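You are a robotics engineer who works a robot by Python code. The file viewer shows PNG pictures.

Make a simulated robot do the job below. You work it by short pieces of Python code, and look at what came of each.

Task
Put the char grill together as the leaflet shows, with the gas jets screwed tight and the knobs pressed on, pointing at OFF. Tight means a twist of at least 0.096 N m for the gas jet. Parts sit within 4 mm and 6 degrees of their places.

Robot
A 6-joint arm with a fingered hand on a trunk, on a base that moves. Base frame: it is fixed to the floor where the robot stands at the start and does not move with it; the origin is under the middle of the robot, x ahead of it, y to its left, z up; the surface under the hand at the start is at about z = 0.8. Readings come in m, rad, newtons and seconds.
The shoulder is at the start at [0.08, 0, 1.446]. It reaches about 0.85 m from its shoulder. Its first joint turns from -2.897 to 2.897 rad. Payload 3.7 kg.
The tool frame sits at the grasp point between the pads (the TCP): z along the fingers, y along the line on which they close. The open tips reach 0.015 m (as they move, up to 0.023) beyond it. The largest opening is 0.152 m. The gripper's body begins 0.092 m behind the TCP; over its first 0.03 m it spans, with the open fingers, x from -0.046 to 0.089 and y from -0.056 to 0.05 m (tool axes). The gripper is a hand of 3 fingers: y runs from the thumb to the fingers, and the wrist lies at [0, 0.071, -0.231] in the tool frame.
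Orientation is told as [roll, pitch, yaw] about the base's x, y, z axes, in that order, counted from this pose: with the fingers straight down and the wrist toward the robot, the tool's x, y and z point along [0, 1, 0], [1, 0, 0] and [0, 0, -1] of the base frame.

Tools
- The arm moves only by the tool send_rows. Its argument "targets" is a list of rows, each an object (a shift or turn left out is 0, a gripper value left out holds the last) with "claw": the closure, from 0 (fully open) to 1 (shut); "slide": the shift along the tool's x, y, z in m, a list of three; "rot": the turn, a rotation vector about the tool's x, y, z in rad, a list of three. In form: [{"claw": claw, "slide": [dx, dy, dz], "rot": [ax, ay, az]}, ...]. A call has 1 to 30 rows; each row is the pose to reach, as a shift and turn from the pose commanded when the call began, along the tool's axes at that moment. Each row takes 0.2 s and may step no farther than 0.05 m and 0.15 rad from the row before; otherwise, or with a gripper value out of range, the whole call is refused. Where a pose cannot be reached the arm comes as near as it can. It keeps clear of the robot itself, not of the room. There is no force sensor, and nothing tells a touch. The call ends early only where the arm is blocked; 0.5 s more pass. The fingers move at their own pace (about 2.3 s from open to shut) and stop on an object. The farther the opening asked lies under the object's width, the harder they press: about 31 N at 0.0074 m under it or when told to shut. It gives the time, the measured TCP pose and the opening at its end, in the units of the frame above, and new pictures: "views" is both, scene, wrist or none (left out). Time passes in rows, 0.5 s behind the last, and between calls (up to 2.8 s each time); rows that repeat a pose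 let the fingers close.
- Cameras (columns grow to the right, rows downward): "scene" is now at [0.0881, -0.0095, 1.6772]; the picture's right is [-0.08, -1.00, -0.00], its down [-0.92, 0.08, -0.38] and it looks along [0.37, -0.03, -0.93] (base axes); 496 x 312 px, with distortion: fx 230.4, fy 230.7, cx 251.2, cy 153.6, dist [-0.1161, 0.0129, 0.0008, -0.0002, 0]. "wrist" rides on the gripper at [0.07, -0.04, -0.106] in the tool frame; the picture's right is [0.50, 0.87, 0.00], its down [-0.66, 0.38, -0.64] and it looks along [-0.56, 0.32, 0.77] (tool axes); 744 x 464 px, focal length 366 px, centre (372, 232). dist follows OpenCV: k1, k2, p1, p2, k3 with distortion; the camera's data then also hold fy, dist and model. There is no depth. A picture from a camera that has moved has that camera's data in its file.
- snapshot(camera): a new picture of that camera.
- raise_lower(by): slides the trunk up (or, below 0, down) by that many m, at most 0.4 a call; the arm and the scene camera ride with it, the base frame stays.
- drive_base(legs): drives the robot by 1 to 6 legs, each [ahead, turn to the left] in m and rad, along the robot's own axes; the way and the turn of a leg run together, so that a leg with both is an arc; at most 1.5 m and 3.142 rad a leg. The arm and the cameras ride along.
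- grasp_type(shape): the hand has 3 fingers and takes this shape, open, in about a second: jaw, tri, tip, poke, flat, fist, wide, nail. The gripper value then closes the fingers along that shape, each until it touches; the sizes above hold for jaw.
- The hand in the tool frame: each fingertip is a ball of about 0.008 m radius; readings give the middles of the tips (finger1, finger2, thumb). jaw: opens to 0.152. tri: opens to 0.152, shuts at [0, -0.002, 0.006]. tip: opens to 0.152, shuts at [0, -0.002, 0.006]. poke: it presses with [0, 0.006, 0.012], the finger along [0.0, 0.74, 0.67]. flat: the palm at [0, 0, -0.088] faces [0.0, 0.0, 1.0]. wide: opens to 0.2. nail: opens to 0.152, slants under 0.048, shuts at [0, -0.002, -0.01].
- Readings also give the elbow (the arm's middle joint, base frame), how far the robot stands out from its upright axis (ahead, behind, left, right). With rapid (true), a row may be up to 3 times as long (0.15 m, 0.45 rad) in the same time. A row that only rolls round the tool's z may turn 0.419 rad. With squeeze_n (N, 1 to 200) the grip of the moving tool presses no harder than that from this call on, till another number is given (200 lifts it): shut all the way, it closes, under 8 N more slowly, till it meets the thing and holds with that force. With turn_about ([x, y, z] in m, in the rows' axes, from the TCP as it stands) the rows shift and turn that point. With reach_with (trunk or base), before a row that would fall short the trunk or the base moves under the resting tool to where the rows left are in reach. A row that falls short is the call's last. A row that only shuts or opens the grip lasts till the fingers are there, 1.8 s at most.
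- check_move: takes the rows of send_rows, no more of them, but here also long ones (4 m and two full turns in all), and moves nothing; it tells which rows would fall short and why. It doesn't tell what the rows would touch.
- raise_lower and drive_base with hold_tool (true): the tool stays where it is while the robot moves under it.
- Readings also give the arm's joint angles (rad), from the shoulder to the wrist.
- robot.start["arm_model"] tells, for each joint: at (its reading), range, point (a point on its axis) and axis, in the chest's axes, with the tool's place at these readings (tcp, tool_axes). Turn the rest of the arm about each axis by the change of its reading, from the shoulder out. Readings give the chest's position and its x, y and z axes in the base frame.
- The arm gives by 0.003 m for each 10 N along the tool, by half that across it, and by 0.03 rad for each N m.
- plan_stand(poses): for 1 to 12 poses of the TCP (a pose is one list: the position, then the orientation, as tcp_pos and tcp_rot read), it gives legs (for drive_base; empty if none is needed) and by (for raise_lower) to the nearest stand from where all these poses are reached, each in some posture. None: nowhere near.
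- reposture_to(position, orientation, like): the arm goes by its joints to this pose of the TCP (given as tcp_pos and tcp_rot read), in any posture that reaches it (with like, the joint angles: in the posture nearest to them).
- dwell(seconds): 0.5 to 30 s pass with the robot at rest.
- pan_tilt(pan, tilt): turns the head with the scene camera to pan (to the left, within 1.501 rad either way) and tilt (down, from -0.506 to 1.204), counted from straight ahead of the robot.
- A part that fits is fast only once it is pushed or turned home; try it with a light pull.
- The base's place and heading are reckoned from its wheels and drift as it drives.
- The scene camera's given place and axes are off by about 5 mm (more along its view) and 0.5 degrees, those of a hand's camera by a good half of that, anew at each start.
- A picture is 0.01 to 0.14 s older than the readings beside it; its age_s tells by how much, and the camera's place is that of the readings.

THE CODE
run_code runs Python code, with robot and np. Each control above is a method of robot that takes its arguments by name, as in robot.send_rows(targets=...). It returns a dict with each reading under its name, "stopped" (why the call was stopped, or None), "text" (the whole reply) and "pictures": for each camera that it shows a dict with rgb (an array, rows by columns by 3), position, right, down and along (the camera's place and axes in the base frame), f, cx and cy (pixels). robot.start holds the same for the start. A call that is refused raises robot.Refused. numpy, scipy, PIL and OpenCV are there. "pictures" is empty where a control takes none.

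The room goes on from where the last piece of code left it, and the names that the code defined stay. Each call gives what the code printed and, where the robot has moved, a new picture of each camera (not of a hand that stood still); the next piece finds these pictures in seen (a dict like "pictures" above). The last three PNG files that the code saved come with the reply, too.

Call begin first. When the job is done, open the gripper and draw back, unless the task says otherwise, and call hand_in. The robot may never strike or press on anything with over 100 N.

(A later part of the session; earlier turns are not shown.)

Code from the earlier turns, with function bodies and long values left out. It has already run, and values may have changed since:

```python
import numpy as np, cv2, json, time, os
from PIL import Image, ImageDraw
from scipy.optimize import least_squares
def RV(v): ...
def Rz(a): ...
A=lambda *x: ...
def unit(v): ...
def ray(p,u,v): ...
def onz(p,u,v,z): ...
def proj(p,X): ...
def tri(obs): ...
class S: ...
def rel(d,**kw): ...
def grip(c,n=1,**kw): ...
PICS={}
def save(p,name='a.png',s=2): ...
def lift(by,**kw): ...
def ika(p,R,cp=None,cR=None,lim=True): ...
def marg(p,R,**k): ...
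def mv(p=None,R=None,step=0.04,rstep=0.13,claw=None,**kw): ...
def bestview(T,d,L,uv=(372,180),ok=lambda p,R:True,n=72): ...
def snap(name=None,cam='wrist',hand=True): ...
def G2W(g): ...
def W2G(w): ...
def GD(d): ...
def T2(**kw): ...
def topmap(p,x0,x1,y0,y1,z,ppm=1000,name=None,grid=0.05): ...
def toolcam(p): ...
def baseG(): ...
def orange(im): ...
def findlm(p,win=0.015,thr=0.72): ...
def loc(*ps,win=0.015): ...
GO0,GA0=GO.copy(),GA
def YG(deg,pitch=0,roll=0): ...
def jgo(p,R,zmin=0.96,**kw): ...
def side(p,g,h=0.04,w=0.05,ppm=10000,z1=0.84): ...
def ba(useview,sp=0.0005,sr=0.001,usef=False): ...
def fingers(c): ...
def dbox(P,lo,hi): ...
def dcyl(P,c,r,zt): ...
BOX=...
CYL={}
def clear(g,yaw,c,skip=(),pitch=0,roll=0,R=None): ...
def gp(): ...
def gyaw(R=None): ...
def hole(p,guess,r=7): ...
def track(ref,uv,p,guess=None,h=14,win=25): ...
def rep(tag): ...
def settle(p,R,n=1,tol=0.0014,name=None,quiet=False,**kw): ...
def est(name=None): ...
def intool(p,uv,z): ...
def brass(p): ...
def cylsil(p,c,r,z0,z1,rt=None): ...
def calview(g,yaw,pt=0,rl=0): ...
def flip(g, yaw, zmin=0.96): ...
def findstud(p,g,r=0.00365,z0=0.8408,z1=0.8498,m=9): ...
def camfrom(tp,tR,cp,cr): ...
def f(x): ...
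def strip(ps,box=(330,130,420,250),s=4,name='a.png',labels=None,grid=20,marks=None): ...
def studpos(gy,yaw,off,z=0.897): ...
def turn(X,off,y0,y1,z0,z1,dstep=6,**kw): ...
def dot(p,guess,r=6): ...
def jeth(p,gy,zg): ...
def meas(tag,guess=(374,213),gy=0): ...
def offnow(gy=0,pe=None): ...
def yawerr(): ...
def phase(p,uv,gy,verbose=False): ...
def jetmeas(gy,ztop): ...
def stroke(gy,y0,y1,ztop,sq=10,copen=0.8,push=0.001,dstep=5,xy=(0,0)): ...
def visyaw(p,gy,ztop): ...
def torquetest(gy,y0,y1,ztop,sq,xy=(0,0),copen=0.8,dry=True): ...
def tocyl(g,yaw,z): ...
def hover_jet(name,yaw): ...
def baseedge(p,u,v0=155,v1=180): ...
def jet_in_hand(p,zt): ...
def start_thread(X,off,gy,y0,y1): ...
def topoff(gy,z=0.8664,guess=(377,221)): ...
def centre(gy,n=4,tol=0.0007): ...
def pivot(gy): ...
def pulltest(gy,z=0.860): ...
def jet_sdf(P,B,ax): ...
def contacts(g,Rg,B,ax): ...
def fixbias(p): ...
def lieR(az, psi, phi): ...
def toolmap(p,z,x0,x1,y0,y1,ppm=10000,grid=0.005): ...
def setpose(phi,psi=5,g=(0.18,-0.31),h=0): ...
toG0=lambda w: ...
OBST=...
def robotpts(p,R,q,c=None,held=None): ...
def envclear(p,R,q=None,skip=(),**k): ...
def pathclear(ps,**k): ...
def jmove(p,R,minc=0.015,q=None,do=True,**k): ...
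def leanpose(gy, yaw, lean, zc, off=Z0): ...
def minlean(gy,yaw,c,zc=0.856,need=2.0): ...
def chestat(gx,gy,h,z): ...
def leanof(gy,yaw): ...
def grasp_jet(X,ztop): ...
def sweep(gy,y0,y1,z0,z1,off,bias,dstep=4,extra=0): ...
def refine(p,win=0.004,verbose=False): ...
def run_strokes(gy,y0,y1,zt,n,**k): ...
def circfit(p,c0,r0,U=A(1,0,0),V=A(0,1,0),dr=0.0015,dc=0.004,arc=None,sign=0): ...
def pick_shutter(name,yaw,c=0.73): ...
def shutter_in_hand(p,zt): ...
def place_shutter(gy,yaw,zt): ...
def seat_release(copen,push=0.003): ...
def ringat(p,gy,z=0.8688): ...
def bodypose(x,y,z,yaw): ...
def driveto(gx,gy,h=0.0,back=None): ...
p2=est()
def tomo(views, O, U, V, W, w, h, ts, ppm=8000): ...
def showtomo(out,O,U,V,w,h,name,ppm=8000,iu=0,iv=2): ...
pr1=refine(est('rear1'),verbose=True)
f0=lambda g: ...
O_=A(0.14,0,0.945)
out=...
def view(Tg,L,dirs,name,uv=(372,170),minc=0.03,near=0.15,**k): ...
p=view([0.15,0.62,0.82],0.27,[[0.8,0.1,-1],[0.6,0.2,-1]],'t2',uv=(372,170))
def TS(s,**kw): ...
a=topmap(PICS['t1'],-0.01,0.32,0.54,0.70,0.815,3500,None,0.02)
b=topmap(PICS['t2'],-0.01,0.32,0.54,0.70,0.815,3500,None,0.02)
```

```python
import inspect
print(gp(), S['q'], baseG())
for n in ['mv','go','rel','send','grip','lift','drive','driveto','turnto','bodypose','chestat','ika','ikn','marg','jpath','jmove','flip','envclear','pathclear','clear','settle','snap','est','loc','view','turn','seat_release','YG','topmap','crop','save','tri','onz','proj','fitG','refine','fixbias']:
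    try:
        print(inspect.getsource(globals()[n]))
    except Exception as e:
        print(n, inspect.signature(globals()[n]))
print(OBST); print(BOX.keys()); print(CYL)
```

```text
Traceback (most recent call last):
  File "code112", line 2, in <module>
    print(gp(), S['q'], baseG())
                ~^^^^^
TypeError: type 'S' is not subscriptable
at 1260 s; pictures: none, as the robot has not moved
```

```python
import inspect
print(gp(), S.q, baseG())
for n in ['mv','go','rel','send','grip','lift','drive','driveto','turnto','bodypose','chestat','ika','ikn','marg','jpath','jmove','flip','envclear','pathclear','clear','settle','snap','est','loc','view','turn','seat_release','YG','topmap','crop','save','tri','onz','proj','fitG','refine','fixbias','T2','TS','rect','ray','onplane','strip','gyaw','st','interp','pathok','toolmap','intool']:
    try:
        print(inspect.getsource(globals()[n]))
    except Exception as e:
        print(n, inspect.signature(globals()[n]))
print(OBST); print(BOX); print(CYL)
```

```text
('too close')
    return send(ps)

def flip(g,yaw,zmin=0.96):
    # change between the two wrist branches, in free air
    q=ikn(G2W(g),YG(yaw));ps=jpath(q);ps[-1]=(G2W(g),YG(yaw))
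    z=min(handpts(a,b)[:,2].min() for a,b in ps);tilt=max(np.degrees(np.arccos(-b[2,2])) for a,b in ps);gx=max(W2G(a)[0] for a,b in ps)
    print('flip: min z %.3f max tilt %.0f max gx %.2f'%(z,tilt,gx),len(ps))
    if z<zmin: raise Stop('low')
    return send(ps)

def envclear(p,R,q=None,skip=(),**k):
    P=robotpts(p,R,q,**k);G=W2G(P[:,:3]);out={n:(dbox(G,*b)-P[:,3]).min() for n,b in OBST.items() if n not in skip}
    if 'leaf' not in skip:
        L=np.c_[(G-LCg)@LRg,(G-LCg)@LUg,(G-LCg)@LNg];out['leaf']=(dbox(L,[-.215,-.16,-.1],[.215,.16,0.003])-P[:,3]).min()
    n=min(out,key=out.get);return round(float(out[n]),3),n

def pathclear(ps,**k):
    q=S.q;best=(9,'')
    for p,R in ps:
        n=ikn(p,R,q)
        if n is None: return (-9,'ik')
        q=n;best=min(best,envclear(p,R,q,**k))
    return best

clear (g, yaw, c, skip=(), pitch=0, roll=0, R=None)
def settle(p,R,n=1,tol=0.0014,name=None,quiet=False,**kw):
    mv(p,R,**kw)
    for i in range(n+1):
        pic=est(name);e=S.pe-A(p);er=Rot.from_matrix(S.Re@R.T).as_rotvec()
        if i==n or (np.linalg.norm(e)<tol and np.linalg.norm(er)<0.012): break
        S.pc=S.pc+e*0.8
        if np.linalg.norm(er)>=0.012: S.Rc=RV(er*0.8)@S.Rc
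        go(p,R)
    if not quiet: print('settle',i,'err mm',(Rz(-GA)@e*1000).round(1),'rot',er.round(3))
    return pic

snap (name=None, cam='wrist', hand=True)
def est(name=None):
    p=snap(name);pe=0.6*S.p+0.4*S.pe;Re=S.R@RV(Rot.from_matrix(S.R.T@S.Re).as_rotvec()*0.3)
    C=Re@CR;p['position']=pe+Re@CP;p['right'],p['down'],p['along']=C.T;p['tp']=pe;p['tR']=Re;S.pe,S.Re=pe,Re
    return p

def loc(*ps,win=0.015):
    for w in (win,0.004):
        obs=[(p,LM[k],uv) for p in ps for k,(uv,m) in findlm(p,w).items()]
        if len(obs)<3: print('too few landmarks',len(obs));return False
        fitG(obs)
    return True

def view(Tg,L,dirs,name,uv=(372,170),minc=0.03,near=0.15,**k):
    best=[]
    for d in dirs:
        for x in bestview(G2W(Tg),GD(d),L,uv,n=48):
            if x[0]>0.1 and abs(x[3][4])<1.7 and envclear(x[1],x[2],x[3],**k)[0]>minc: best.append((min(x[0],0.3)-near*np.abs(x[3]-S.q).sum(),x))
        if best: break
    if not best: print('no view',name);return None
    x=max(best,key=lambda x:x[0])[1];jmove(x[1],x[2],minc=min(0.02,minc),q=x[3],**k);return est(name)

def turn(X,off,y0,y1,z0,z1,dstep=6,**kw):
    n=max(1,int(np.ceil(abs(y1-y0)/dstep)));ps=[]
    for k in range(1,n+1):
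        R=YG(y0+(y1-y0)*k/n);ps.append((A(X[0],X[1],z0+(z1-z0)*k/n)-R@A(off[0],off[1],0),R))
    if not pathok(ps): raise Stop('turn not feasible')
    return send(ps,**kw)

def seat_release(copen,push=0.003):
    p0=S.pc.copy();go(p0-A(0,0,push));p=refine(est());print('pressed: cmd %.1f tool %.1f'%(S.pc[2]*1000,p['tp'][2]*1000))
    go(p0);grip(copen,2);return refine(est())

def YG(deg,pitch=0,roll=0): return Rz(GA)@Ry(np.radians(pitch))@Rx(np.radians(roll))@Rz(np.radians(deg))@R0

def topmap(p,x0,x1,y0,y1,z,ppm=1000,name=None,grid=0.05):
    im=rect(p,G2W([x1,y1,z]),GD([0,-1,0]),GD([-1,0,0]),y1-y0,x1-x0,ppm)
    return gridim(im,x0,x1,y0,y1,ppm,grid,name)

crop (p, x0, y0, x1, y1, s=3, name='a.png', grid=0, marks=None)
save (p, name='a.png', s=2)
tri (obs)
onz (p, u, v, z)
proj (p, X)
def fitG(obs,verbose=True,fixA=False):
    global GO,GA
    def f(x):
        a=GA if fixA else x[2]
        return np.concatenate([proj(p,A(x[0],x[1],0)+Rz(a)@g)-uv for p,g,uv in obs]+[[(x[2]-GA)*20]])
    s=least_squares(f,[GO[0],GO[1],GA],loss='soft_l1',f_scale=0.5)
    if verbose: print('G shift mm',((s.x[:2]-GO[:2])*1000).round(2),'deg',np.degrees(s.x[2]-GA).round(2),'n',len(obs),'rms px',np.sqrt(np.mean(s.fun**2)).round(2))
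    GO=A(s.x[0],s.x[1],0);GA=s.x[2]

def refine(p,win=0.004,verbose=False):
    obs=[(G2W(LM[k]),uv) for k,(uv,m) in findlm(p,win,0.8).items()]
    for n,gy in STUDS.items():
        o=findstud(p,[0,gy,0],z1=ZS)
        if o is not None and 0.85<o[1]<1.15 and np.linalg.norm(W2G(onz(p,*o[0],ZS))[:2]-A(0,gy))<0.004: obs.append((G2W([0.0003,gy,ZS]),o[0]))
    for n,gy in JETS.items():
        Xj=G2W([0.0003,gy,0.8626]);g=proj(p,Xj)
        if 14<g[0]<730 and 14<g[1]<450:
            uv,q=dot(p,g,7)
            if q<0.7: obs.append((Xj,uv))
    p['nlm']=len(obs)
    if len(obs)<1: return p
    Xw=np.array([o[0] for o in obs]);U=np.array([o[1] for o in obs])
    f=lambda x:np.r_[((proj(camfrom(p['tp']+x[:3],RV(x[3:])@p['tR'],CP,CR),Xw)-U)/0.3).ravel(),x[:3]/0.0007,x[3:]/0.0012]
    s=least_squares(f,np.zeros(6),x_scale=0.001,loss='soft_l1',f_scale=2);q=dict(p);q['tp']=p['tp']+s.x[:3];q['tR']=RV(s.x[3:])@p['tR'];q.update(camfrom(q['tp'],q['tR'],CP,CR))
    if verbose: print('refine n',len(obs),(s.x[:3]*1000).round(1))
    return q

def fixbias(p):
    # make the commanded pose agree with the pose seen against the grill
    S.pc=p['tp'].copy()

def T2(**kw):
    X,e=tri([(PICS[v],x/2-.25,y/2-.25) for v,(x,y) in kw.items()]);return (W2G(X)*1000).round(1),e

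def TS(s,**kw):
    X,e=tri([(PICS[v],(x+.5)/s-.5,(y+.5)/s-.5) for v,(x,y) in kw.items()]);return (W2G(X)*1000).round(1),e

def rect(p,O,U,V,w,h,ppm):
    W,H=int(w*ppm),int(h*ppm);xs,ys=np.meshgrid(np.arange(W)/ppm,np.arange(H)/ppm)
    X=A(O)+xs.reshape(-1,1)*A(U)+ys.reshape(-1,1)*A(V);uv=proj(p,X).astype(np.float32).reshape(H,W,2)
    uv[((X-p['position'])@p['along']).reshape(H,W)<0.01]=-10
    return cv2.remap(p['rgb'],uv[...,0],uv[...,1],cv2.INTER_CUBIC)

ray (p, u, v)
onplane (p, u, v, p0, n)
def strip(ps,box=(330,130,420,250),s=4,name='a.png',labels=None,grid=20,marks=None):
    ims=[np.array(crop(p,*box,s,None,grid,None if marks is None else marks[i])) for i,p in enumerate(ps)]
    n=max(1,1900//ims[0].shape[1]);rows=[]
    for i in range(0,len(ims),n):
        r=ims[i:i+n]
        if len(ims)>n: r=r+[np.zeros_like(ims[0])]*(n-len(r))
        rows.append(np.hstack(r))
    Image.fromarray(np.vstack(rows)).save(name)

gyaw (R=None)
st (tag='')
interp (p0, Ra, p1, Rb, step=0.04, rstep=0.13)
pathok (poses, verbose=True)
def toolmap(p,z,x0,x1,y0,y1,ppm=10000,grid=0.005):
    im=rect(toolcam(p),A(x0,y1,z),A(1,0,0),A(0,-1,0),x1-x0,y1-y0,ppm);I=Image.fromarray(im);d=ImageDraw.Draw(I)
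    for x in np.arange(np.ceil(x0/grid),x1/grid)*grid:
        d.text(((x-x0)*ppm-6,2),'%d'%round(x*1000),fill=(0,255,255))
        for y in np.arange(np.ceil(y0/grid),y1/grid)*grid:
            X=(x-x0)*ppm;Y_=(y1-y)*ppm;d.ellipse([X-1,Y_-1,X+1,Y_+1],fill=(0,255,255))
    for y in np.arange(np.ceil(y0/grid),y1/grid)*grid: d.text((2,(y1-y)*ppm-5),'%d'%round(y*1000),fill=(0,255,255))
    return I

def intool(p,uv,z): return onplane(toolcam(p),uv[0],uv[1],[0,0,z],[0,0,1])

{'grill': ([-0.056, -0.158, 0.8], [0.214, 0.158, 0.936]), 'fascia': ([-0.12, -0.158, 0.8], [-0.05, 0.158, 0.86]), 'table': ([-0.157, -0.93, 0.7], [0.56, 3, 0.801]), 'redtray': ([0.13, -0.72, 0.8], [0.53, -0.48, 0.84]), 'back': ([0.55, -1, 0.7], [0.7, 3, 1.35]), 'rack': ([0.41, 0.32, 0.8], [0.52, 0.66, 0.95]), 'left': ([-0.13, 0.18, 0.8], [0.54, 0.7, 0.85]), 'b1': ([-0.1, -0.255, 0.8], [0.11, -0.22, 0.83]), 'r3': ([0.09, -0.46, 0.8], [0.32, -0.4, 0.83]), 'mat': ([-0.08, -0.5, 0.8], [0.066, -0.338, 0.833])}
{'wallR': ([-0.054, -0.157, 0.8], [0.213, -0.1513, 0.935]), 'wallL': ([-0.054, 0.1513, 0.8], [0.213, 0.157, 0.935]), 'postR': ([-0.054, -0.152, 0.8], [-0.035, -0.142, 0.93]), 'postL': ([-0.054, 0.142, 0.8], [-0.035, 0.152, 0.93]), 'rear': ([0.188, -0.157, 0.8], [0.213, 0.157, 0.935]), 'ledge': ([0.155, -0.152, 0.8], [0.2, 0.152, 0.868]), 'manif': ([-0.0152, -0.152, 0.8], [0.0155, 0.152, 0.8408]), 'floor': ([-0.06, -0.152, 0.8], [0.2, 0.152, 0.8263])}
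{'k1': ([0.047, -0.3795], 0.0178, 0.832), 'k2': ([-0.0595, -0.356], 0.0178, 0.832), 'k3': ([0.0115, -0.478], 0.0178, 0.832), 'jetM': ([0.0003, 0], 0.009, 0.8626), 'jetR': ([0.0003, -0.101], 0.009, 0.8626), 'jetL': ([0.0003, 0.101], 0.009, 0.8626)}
at 1260 s; pictures: none, as the robot has not moved
```

```python
print(gp(), S.q, baseG())
```

```text
[ 69.5 597.4 927.3] [-0.506  0.119  0.     1.738  0.707 -1.763  0.485] [-0.3484  0.3128 -0.0624]
at 1260 s; pictures: none, as the robot has not moved
```

```python
p=est('c0');save(p,'a.png',2)
ps=snap('s0','scene');save(ps,'b.png',3)
print(list(PICS.keys())[-30:])
```

```text
['pan-0.7', 'pan-1.4', 'under', 'n1', 'c0', 'c1', 'c2', 'm1', 'm2', 'm3', 'j1a', 'j1b', 'j1c', 'j1d', 'a1', 'a2', 'a3', 'r1', 'fallen', 'fallen2', 'fallen3', 'fallen4', 'stood', 'stood2', 'sh1', 'sh2', 'rear1', 't1', 't2', 's0']
at 1260 s; pictures: a.png, b.png
```

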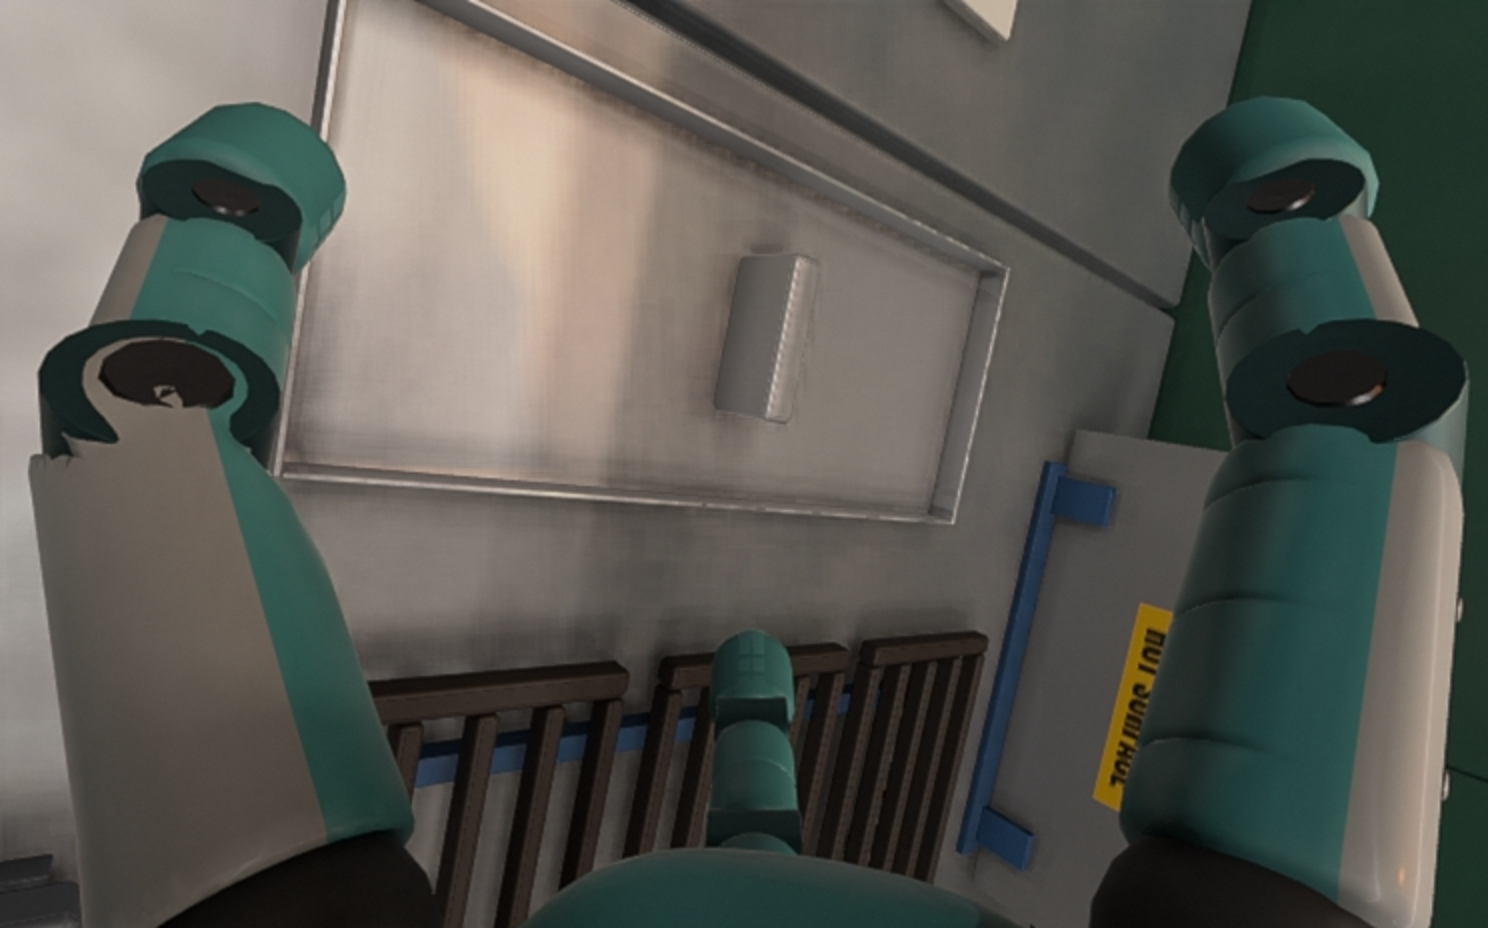

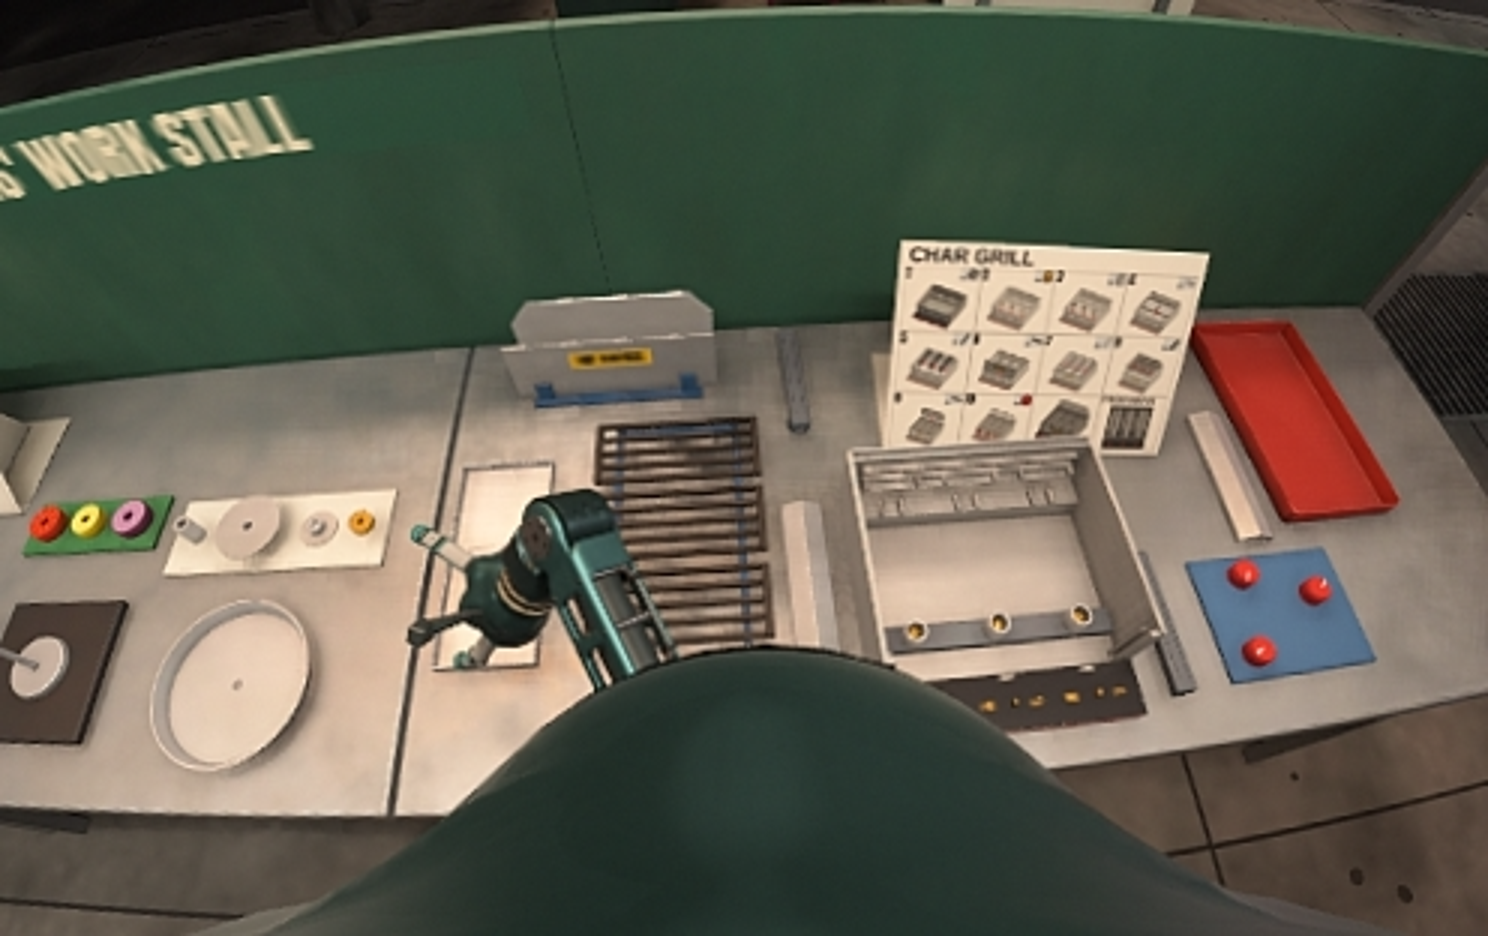

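```python
print(S.cp, S.q)
def chk(g,yaw,**k):
    sols=ika(G2W(g),YG(yaw),**k)
    return sols
for g,y in [((0.153,0.6255,0.90),180),((0.153,0.6255,0.826),180),((0.153,0.6255,0.99),180),((0.12,0.3,0.99),135),((0.0855,0,0.99),90),((0.0855,0,0.852),90),((0.0855,0,0.99),-90),((0.0855,0,0.852),-90)]:
    print(g,y,marg(G2W(g),YG(y)),[np.round(q,2) for q in chk(g,y)])
```

```text
[0.0037 0.1155 1.408 ] [-0.506  0.119  0.     1.738  0.707 -1.763  0.485]
(0.153, 0.6255, 0.9) 180 0.6676718702760374 [array([-0.8 ,  0.56,  0.  ,  1.12, -0.48, -1.17, -2.33])]
(0.153, 0.6255, 0.826) 180 0.6741405434646581 [array([-0.8 ,  0.63,  0.  ,  0.71, -0.59, -0.87, -2.13]), array([-0.8 ,  0.63,  0.  ,  0.71,  2.55,  0.87,  1.01])]
(0.153, 0.6255, 0.99) 180 0.5229516937249885 [array([-0.8 ,  0.6 ,  0.  ,  1.39, -0.45, -1.45, -2.48])]
(0.12, 0.3, 0.99) 135 0.26927650290232963 [array([-0.19,  0.25,  0.  ,  2.  , -0.54, -1.74, -2.46])]
(0.0855, 0, 0.99) 90 0.35812330101868683 [array([ 0.52,  0.47,  0.  ,  1.63, -0.56, -1.65, -2.33])]
(0.0855, 0, 0.852) 90 0.7695338002437073 [array([ 0.52,  0.4 ,  0.  ,  1.21, -0.6 , -1.24, -2.06])]
(0.0855, 0, 0.99) -90 -0.28168899047429674 []
(0.0855, 0, 0.852) -90 -9 []
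at 1260 s; pictures: none, as the robot has not moved
```

```python
rel([0,0,0.03])
OBST['left']=([-0.13,0.18,0.8],[0.38,0.7,0.838])
jmove(G2W([0.1524,0.6255,0.92]),YG(180))
grip(0.55)
p=est('t3');save(p,'a.png',2);print(gp(),gyaw())
```

```text
jmove 31 clearance (0.036, 'left')
[151.9 627.2 921. ] 179.95572808631013
at 1270 s; pictures: scene, wrist, a.png
```

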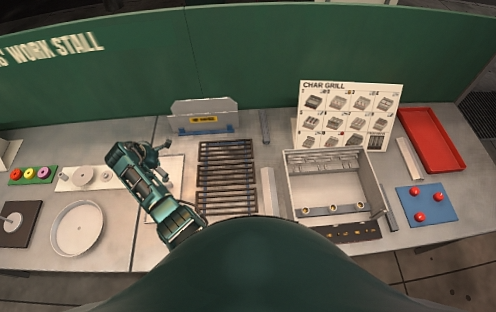

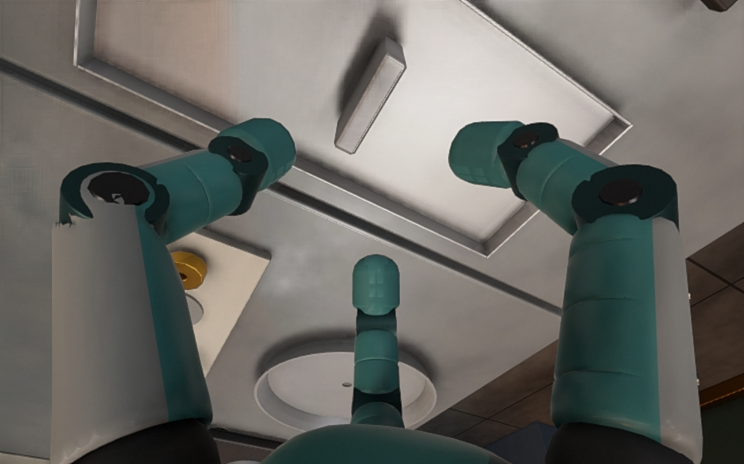

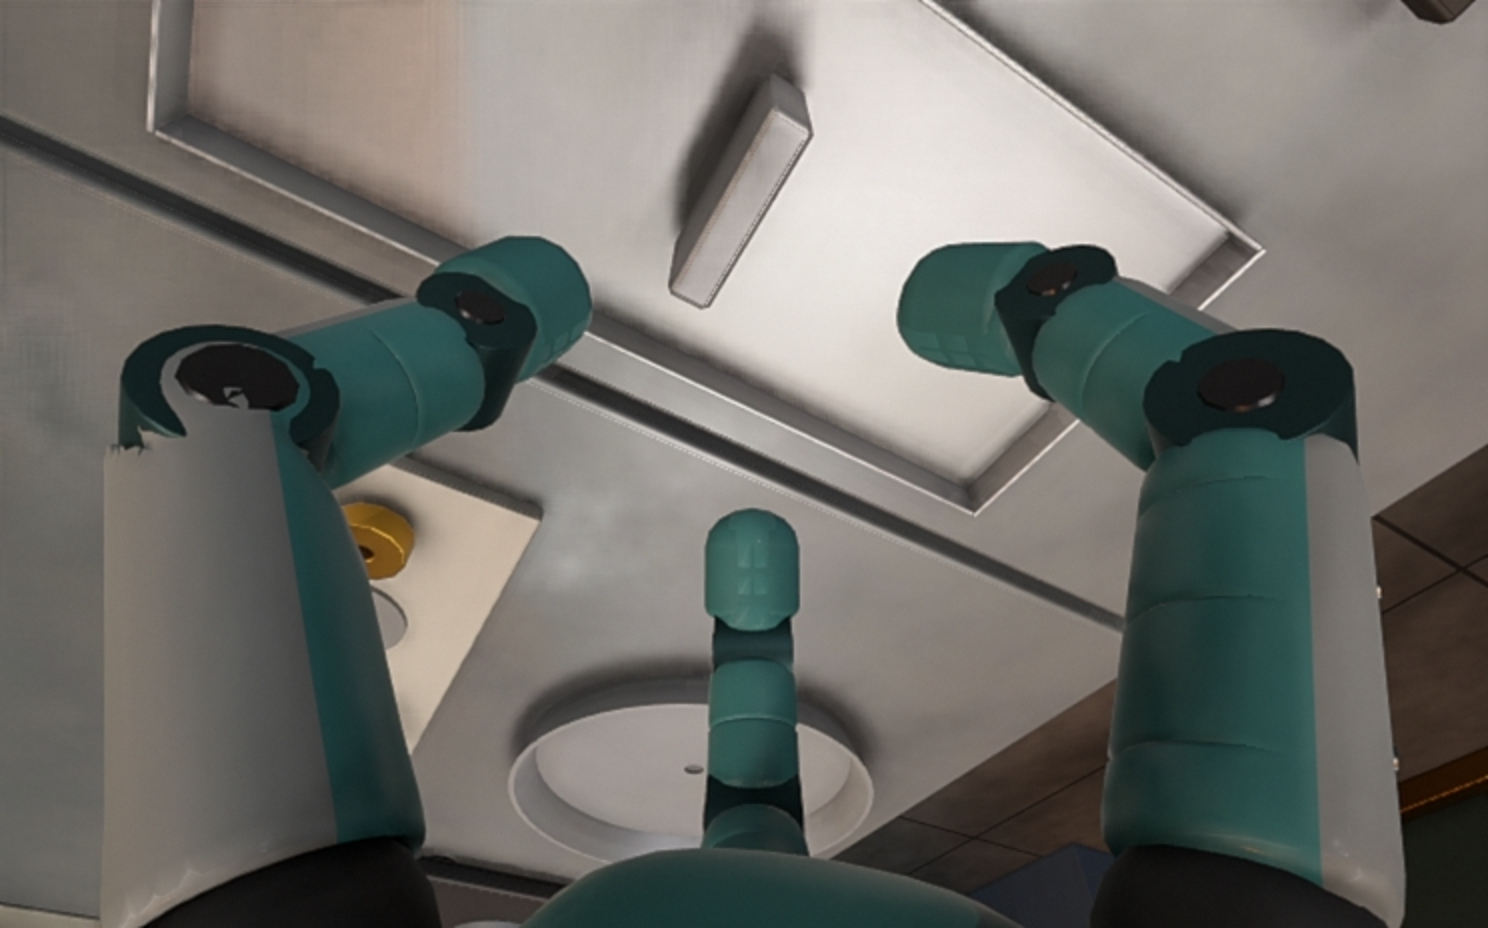

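```python
def O2(name,x,y,z): return (W2G(onz(PICS[name],x/2-.25,y/2-.25,z))*1000).round(1)
for xy in [(669,288),(706,307),(812,133),(774,106)]: print(O2('t3',*xy,0.836))
for xy in [(149,131),(976,514),(1264,251)]: print(O2('t3',*xy,0.820))
print(T2(t3=(149,131),c0=(1009,268)), T2(t3=(1264,251),c0=(275,477)))
print(T2(t3=(669,288),c0=(818,261)),T2(t3=(706,307),c0=(798,254)),T2(t3=(812,133),c0=(767,418)),T2(t3=(774,106),c0=(790,422)))
```

```text
[163.9 652.8 836. ]
[151.8 652.9 836. ]
[151.5 596.9 836. ]
[163.1 596.3 836. ]
[303.8 689.4 820. ]
[ 11.9 687.9 820. ]
[ 11.4 560.2 820. ]
(array([304.1, 689.8, 819.6]), [[-0.1, 0.2], [-0.1, 0.1]]) (array([ 10.3, 560.1, 818.8]), [[0.4, -0.2], [0.1, -0.4]])
(array([163.6, 654.5, 833.8]), [[-0.5, 0.8], [-0.4, 0.6]]) (array([151.8, 653.6, 835.8]), [[-0.6, 0.8], [-0.5, 0.7]]) (array([151.7, 596.6, 836.8]), [[0.2, -0.2], [0.1, -0.2]]) (array([163.2, 596.3, 836.5]), [[-0.2, 0.3], [-0.1, 0.2]])
at 1270 s; pictures: none, as the robot has not moved
```

```python
grip(0.62)
mv(G2W([0.1529,0.6248,0.86]),YG(180))
p=settle(G2W([0.1529,0.6248,0.825]),YG(180),step=0.02)
r=grip(1.0,2,squeeze_n=25)
p=est('tg');save(p,'a.png',2);print(gp(),S.w,S.tips)
```

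```text
settle 1 err mm [ 0.6 -0.8 -0. ] rot [ 0.003  0.001 -0.   ]
[153.4 624.7 825.2] 0.0158 [[ 0.0065  0.0035  0.0038]
 [-0.0067  0.0039  0.0023]
 [ 0.0006 -0.0213  0.0073]]
at 1276 s; pictures: scene, wrist, a.png
```

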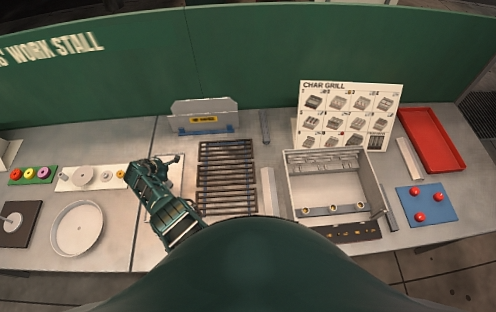

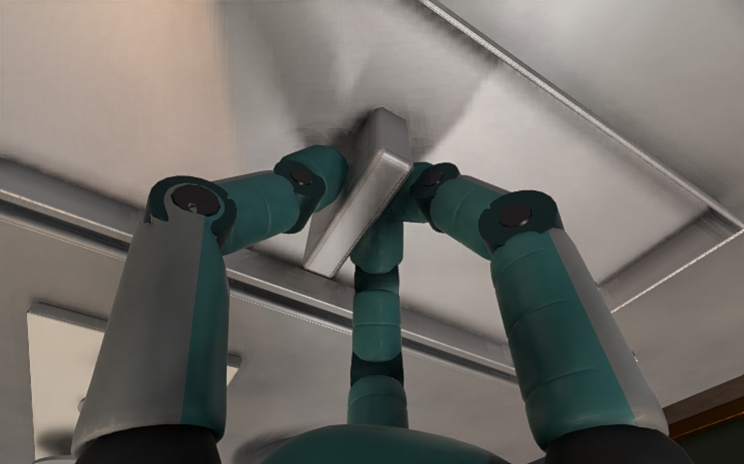

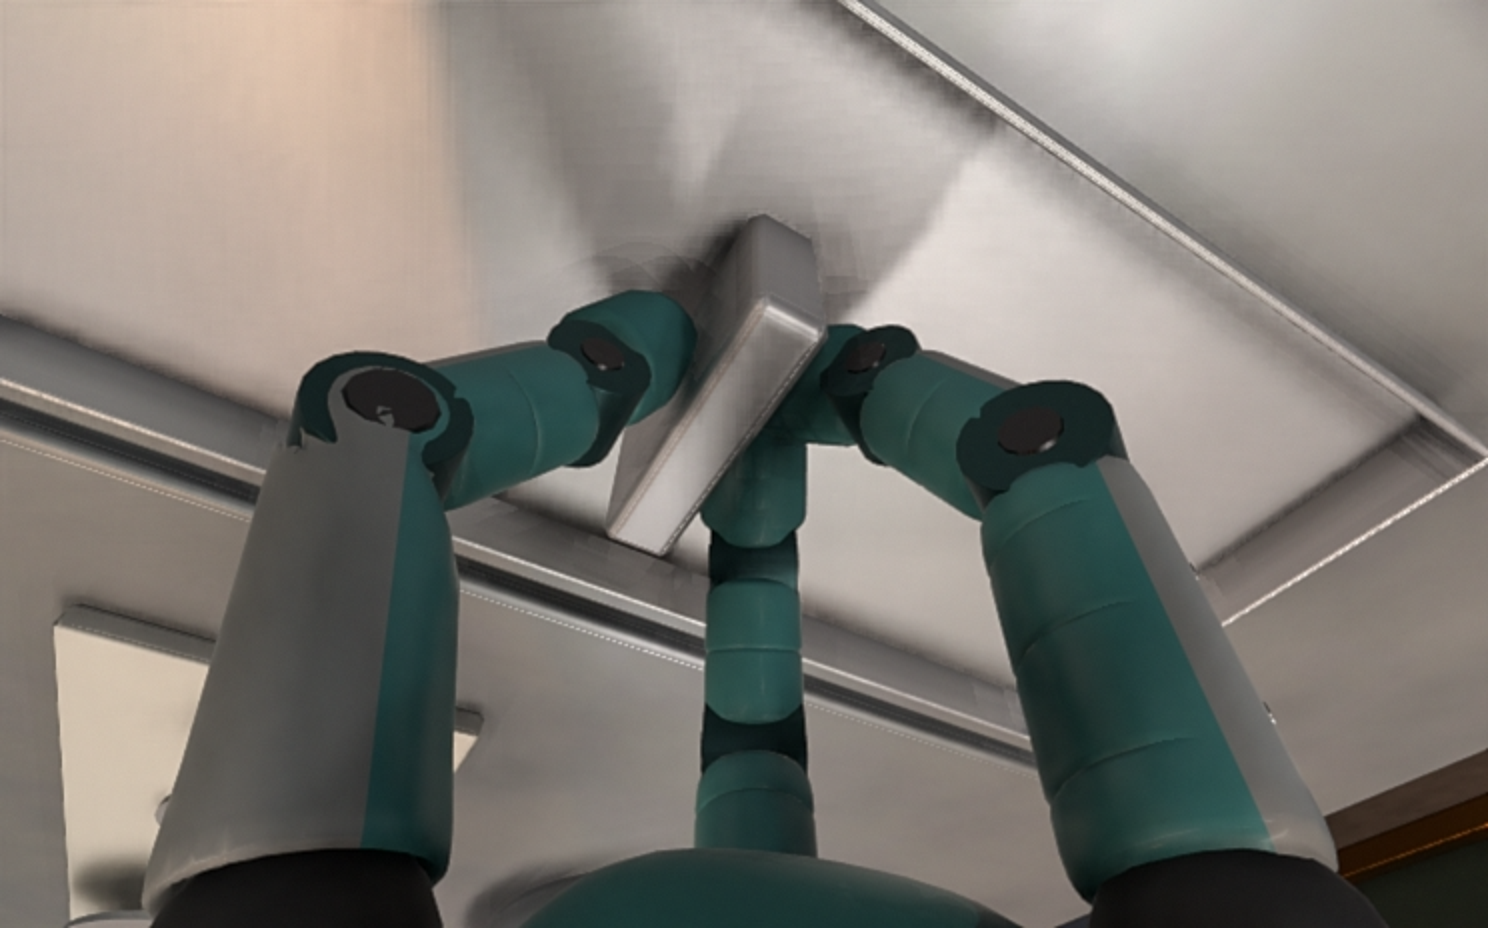

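```python
rel([0,0,0.025],step=0.008)
p=est('tl');save(p,'a.png',2);print(gp(),S.w,S.tips)
a=PICS['tg']['rgb'].astype(float);b=p['rgb'].astype(float)
Image.fromarray(((a+b)/2).astype(np.uint8)).resize((1488,928),Image.BICUBIC).save('b.png')
```

```text
[154.7 624.2 849.9] 0.016 [[ 0.0065  0.0035  0.0038]
 [-0.0067  0.0039  0.0023]
 [ 0.0006 -0.0213  0.0073]]
at 1278 s; pictures: scene, wrist, a.png, b.png
```

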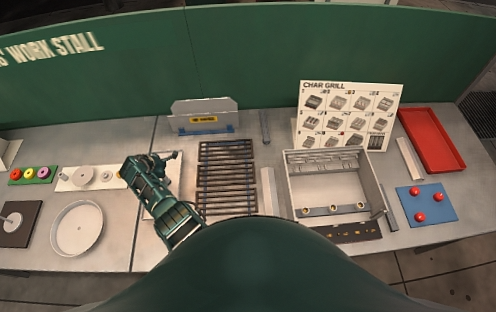

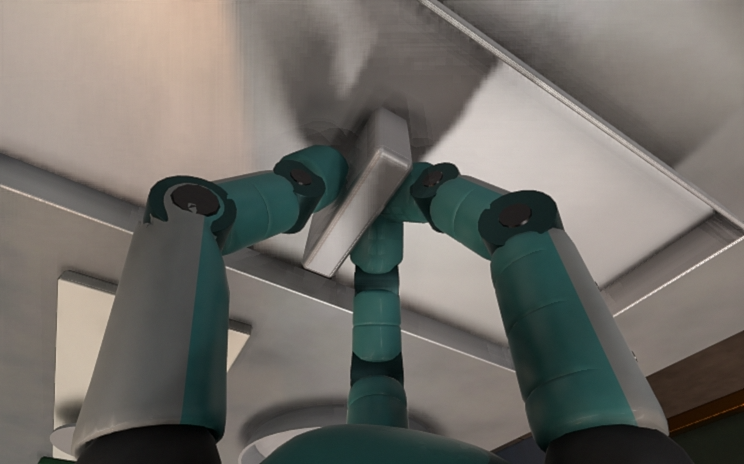

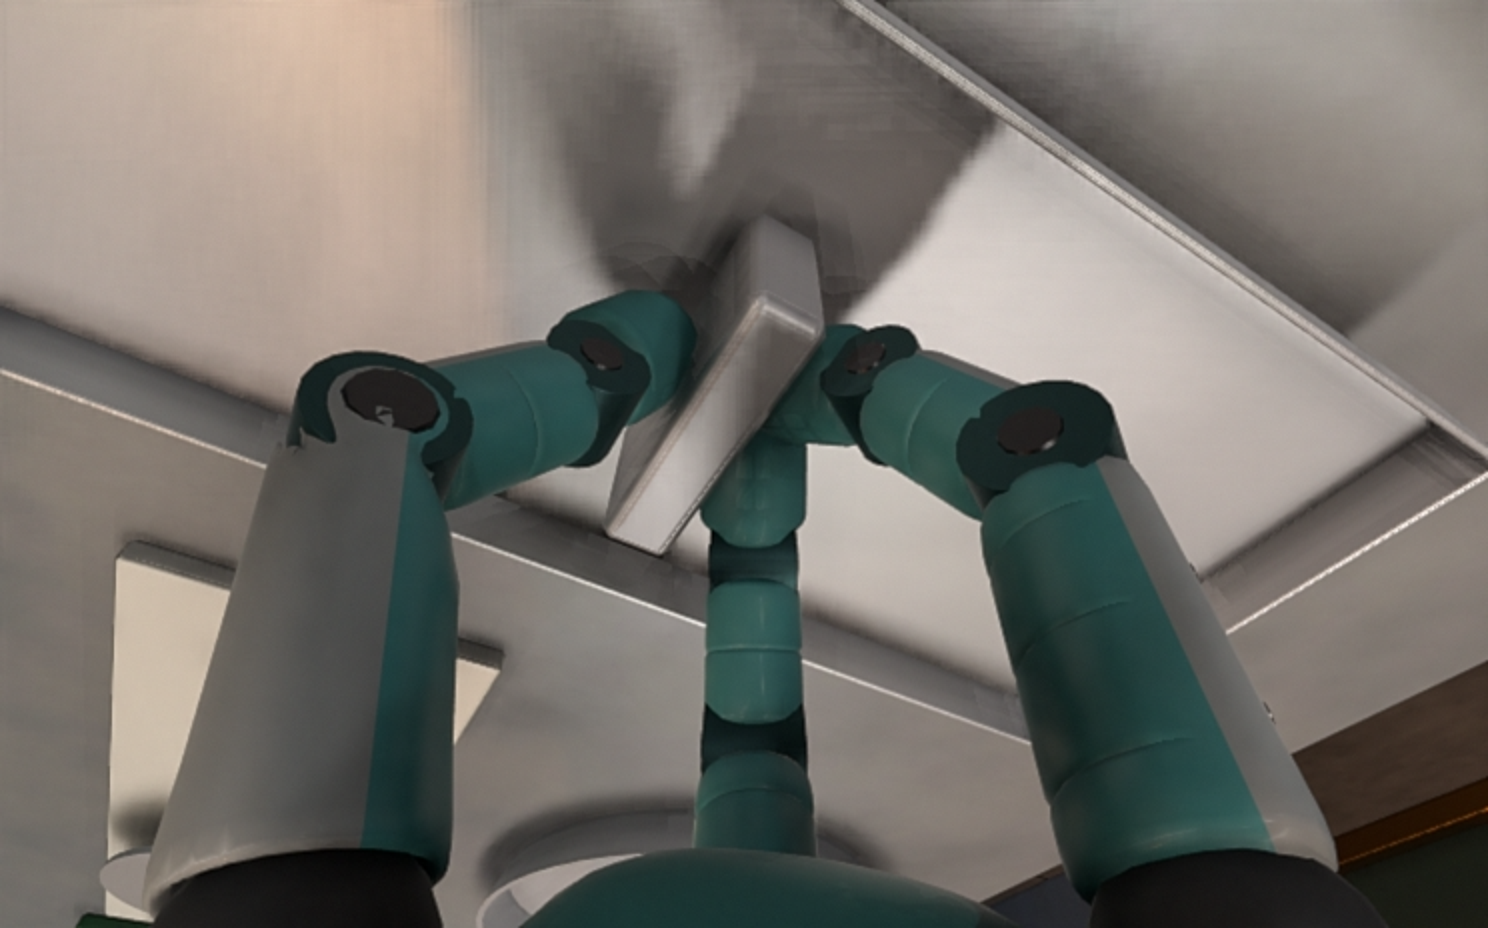

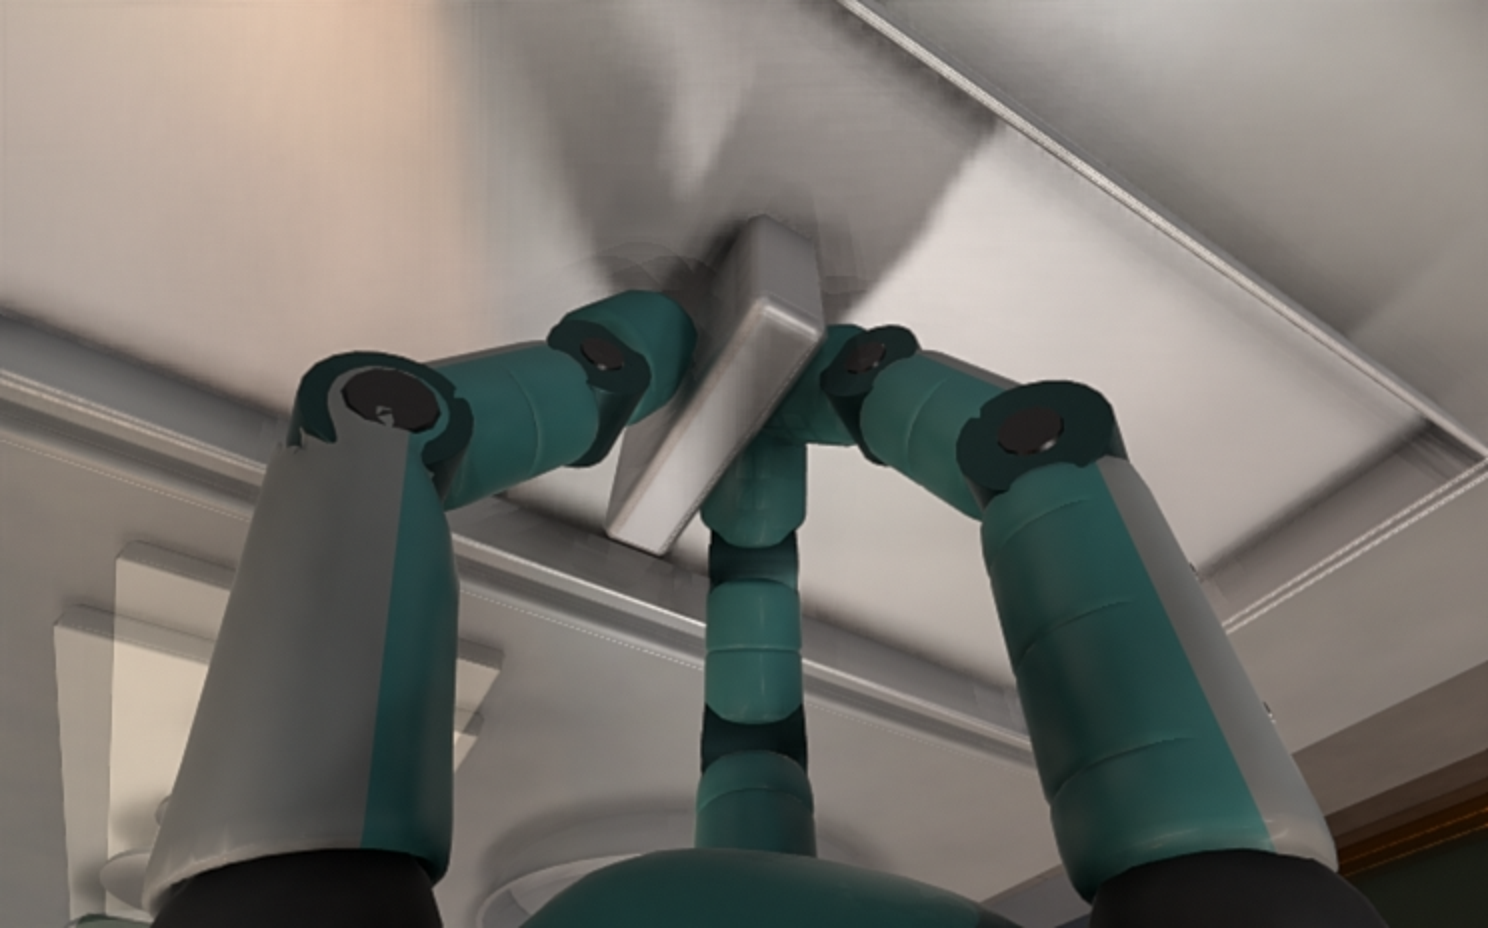

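```python
def px(s,x,y): return A((x+.5)/s-.5,(y+.5)/s-.5)
def fitobj(obs,t0,R0_=np.eye(3),sp=0.01,sr=0.1,verbose=True):
    # obs: (cam, X, uv) for points, (cam, (X0,X1), uv) for points on lines
    def f(x):
        R=RV(x[3:])@R0_;t=A(t0)+x[:3];o=[]
        for c,X,uv in obs:
            X=np.array(X,float)
            if X.ndim==1: o+=list(proj(c,t+R@X)-uv)
            else:
                a,b=t+R@X[0]-c['position'],t+R@X[1]-c['position'];n=unit(np.cross(a,b));o.append(unit(ray(c,*uv))@n*c['f'])
        return np.r_[np.array(o)/0.5,x[:3]/sp,x[3:]/sr]
    s=least_squares(f,np.zeros(6),x_scale=0.01,loss='soft_l1',f_scale=2);t=A(t0)+s.x[:3];R=RV(s.x[3:])@R0_
    if verbose: print('t mm',(t*1000).round(1),'rot deg',np.degrees(s.x[3:]).round(2),'res px',(s.fun[:-6]*0.5).round(1))
    return t,R
def overlay(p,segs,name='a.png',s=2,cam=None,box=None,col=(0,255,0)):
    cam=p if cam is None else cam
    I=Image.fromarray(p['rgb']).resize((p['rgb'].shape[1]*s,p['rgb'].shape[0]*s),Image.BICUBIC);d=ImageDraw.Draw(I)
    for sg in segs:
        a,b=A(sg[0]),A(sg[1]);n=max(2,int(np.linalg.norm(b-a)/0.003));X=np.linspace(a,b,n);X=X[(X-cam['position'])@cam['along']>0.02]
        if len(X)<2: continue
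        for u,v in (proj(cam,X)+.5)*s-.5: d.ellipse([u-1,v-1,u+1,v+1],fill=sg[2] if len(sg)>2 else col)
    if box is not None: I=I.crop([v*s for v in box])
    I.save(name)
def rectsegs(x0,x1,y0,y1,z): 
    c=[A(x0,y0,z),A(x1,y0,z),A(x1,y1,z),A(x0,y1,z)];return [(c[i],c[(i+1)%4]) for i in range(4)]
def xf(segs,t,R): return [(t+R@A(s[0]),t+R@A(s[1]))+tuple(s[2:]) for s in segs]
def gsegs(segs,col=(255,0,255)): return [(G2W(s[0]),G2W(s[1]),col) for s in segs]
print(ray(PICS['tl'],100,100))
c=toolcam(PICS['tl']);zr=-0.0193;zh=-0.0355;hx,hy=0.0645,0.1465
E1=([hx,-hy,zr],[hx,hy,zr]);E2=([-hx,-hy,zr],[-hx,hy,zr]);E3=([-hx,hy,zr],[hx,hy,zr])
obs=[(c,E1,px(2,*u)) for u in [(856,0),(1200,255),(1487,462)]]+[(c,E2,px(2,*u)) for u in [(0,372),(260,465),(700,624),(1028,743)]]+[(c,E3,px(2,*u)) for u in [(1230,632),(1487,474)]]
obs+=[(c,[-0.028,-0.006,zh],px(2,606,533)),(c,[-0.028,0.006,zh],px(2,661,555)),(c,[0.028,-0.006,zh],px(2,763,298)),(c,[0.028,0.006,zh],px(2,824,331))]
tT,RT=fitobj(obs,[0,-0.0088,0.0245])
TRAY=rectsegs(-hx,hx,-hy,hy,zr)+rectsegs(-0.028,0.028,-0.006,0.006,zh)
overlay(PICS['tl'],xf(TRAY,tT,RT),cam=c)
```

```text
(array([0.498 , 0.4557, 0.9586]), array([ 0.2476,  0.5901, -0.7684]))
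Traceback (most recent call last):
  File "code121", line 33, in <module>
    tT,RT=fitobj(obs,[0,-0.0088,0.0245])
          ~~~~~~^^^^^^^^^^^^^^^^^^^^^^^^
  File "code121", line 12, in fitobj
    s=least_squares(f,np.zeros(6),x_scale=0.01,loss='soft_l1',f_scale=2);t=A(t0)+s.x[:3];R=RV(s.x[3:])@R0_
  File "code121", line 11, in f
    return np.r_[np.array(o)/0.5,x[:3]/sp,x[3:]/sr]
                 ~~~~~~~~^^^
ValueError: setting an array element with a sequence. The requested array has an inhomogeneous shape after 1 dimensions. The detected shape was (17,) + inhomogeneous part.
at 1278 s; pictures: none, as the robot has not moved
```

```python
def fitobj(obs,t0,R0_=np.eye(3),sp=0.01,sr=0.1,verbose=True):
    def f(x):
        R=RV(x[3:])@R0_;t=A(t0)+x[:3];o=[]
        for c,X,uv in obs:
            X=np.array(X,float)
            if X.ndim==1: o+=list(np.ravel(proj(c,t+R@X)-uv))
            else:
                a,b=t+R@X[0]-c['position'],t+R@X[1]-c['position'];n=unit(np.cross(a,b));o.append(unit(ray(c,*uv)[1])@n*c['f'])
        return np.r_[np.array(o)/0.5,x[:3]/sp,x[3:]/sr]
    s=least_squares(f,np.zeros(6),x_scale=0.01,loss='soft_l1',f_scale=2);t=A(t0)+s.x[:3];R=RV(s.x[3:])@R0_
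    if verbose: print('t mm',(t*1000).round(1),'rot deg',np.degrees(s.x[3:]).round(2),'res px',(s.fun[:-6]*0.5).round(1))
    return t,R
tT,RT=fitobj(obs,[0,-0.0088,0.0245])
TRAY=rectsegs(-hx,hx,-hy,hy,zr)+rectsegs(-0.028,0.028,-0.006,0.006,zh)
overlay(PICS['tl'],xf(TRAY,tT,RT),cam=c)
```

```text
t mm [-1.1 -8.7 24.7] rot deg [-0.45  0.46  0.39] res px [-0.1  0.9  0.   0.  -0.5 -0.9 -0.9  1.  -0.3 -0.1 -2.1  0.8 -2.  -2.3  0.1  1.   1.9]
at 1278 s; pictures: a.png
```

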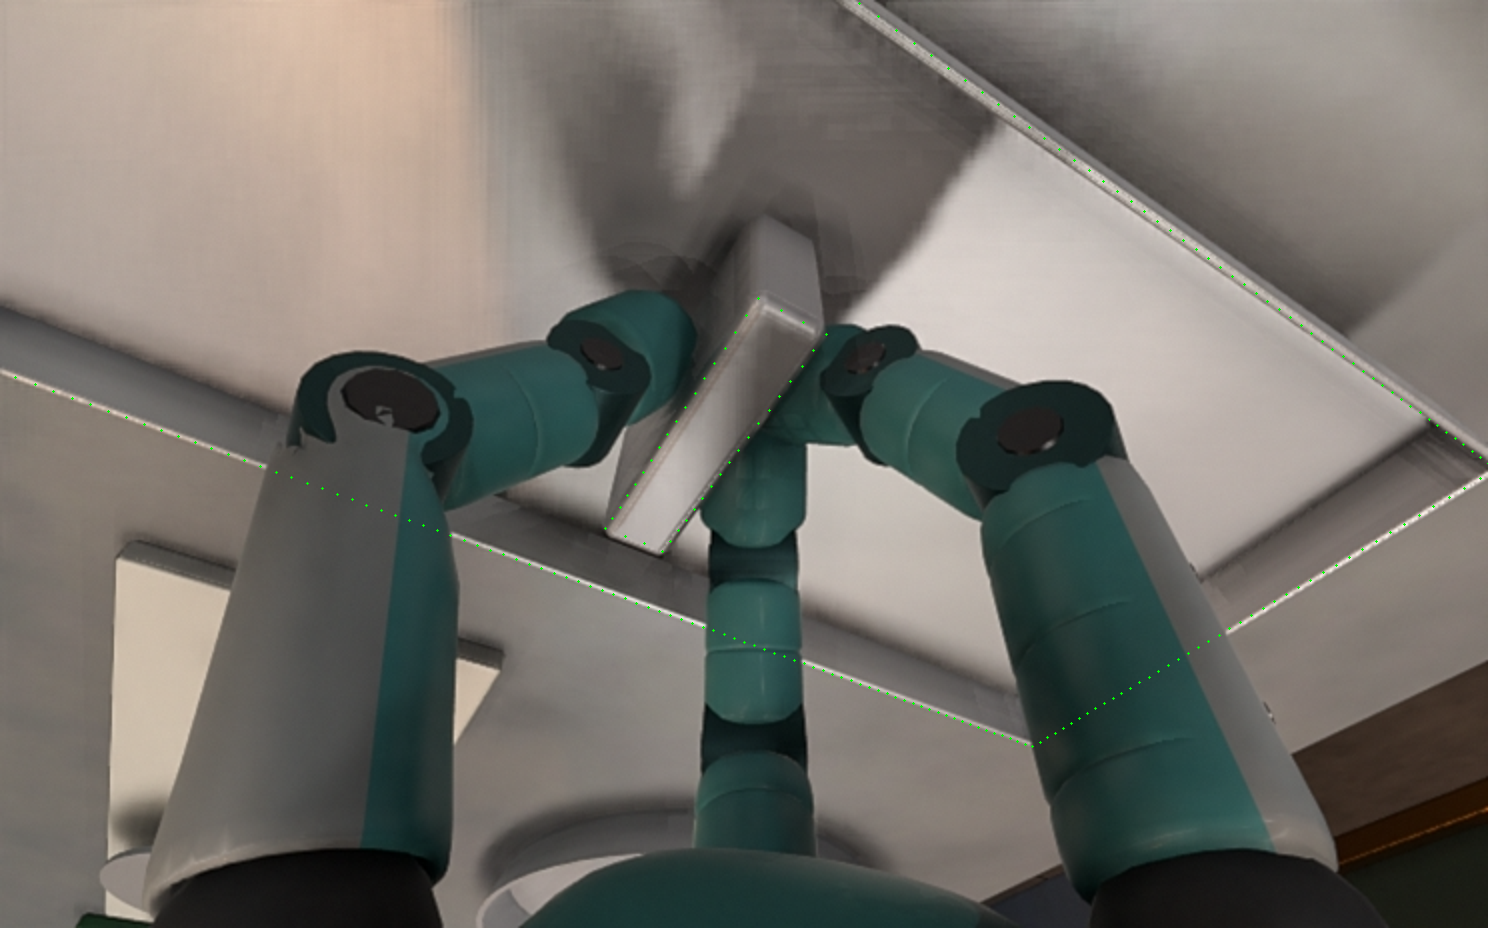

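```python
def toolfor(g,Robj,t,Ro):
    R=Robj@Ro.T;return G2W(g)-R@t,R
mv(G2W([0.153,0.6248,0.995]),YG(180),step=0.025)
mv(G2W([0.11,0.36,0.995]),YG(135),step=0.025,rstep=0.06)
mv(G2W([0.085,0.2,0.995]),YG(90),step=0.02,rstep=0.06)
p=est('tr1');overlay(p,xf(TRAY,tT,RT),cam=toolcam(p));print(gp(),S.w)
print(findlm(p,0.008))
```

```text
[ 84.8 199.1 994.3] 0.0183
{}
at 1287 s; pictures: scene, wrist, a.png
```

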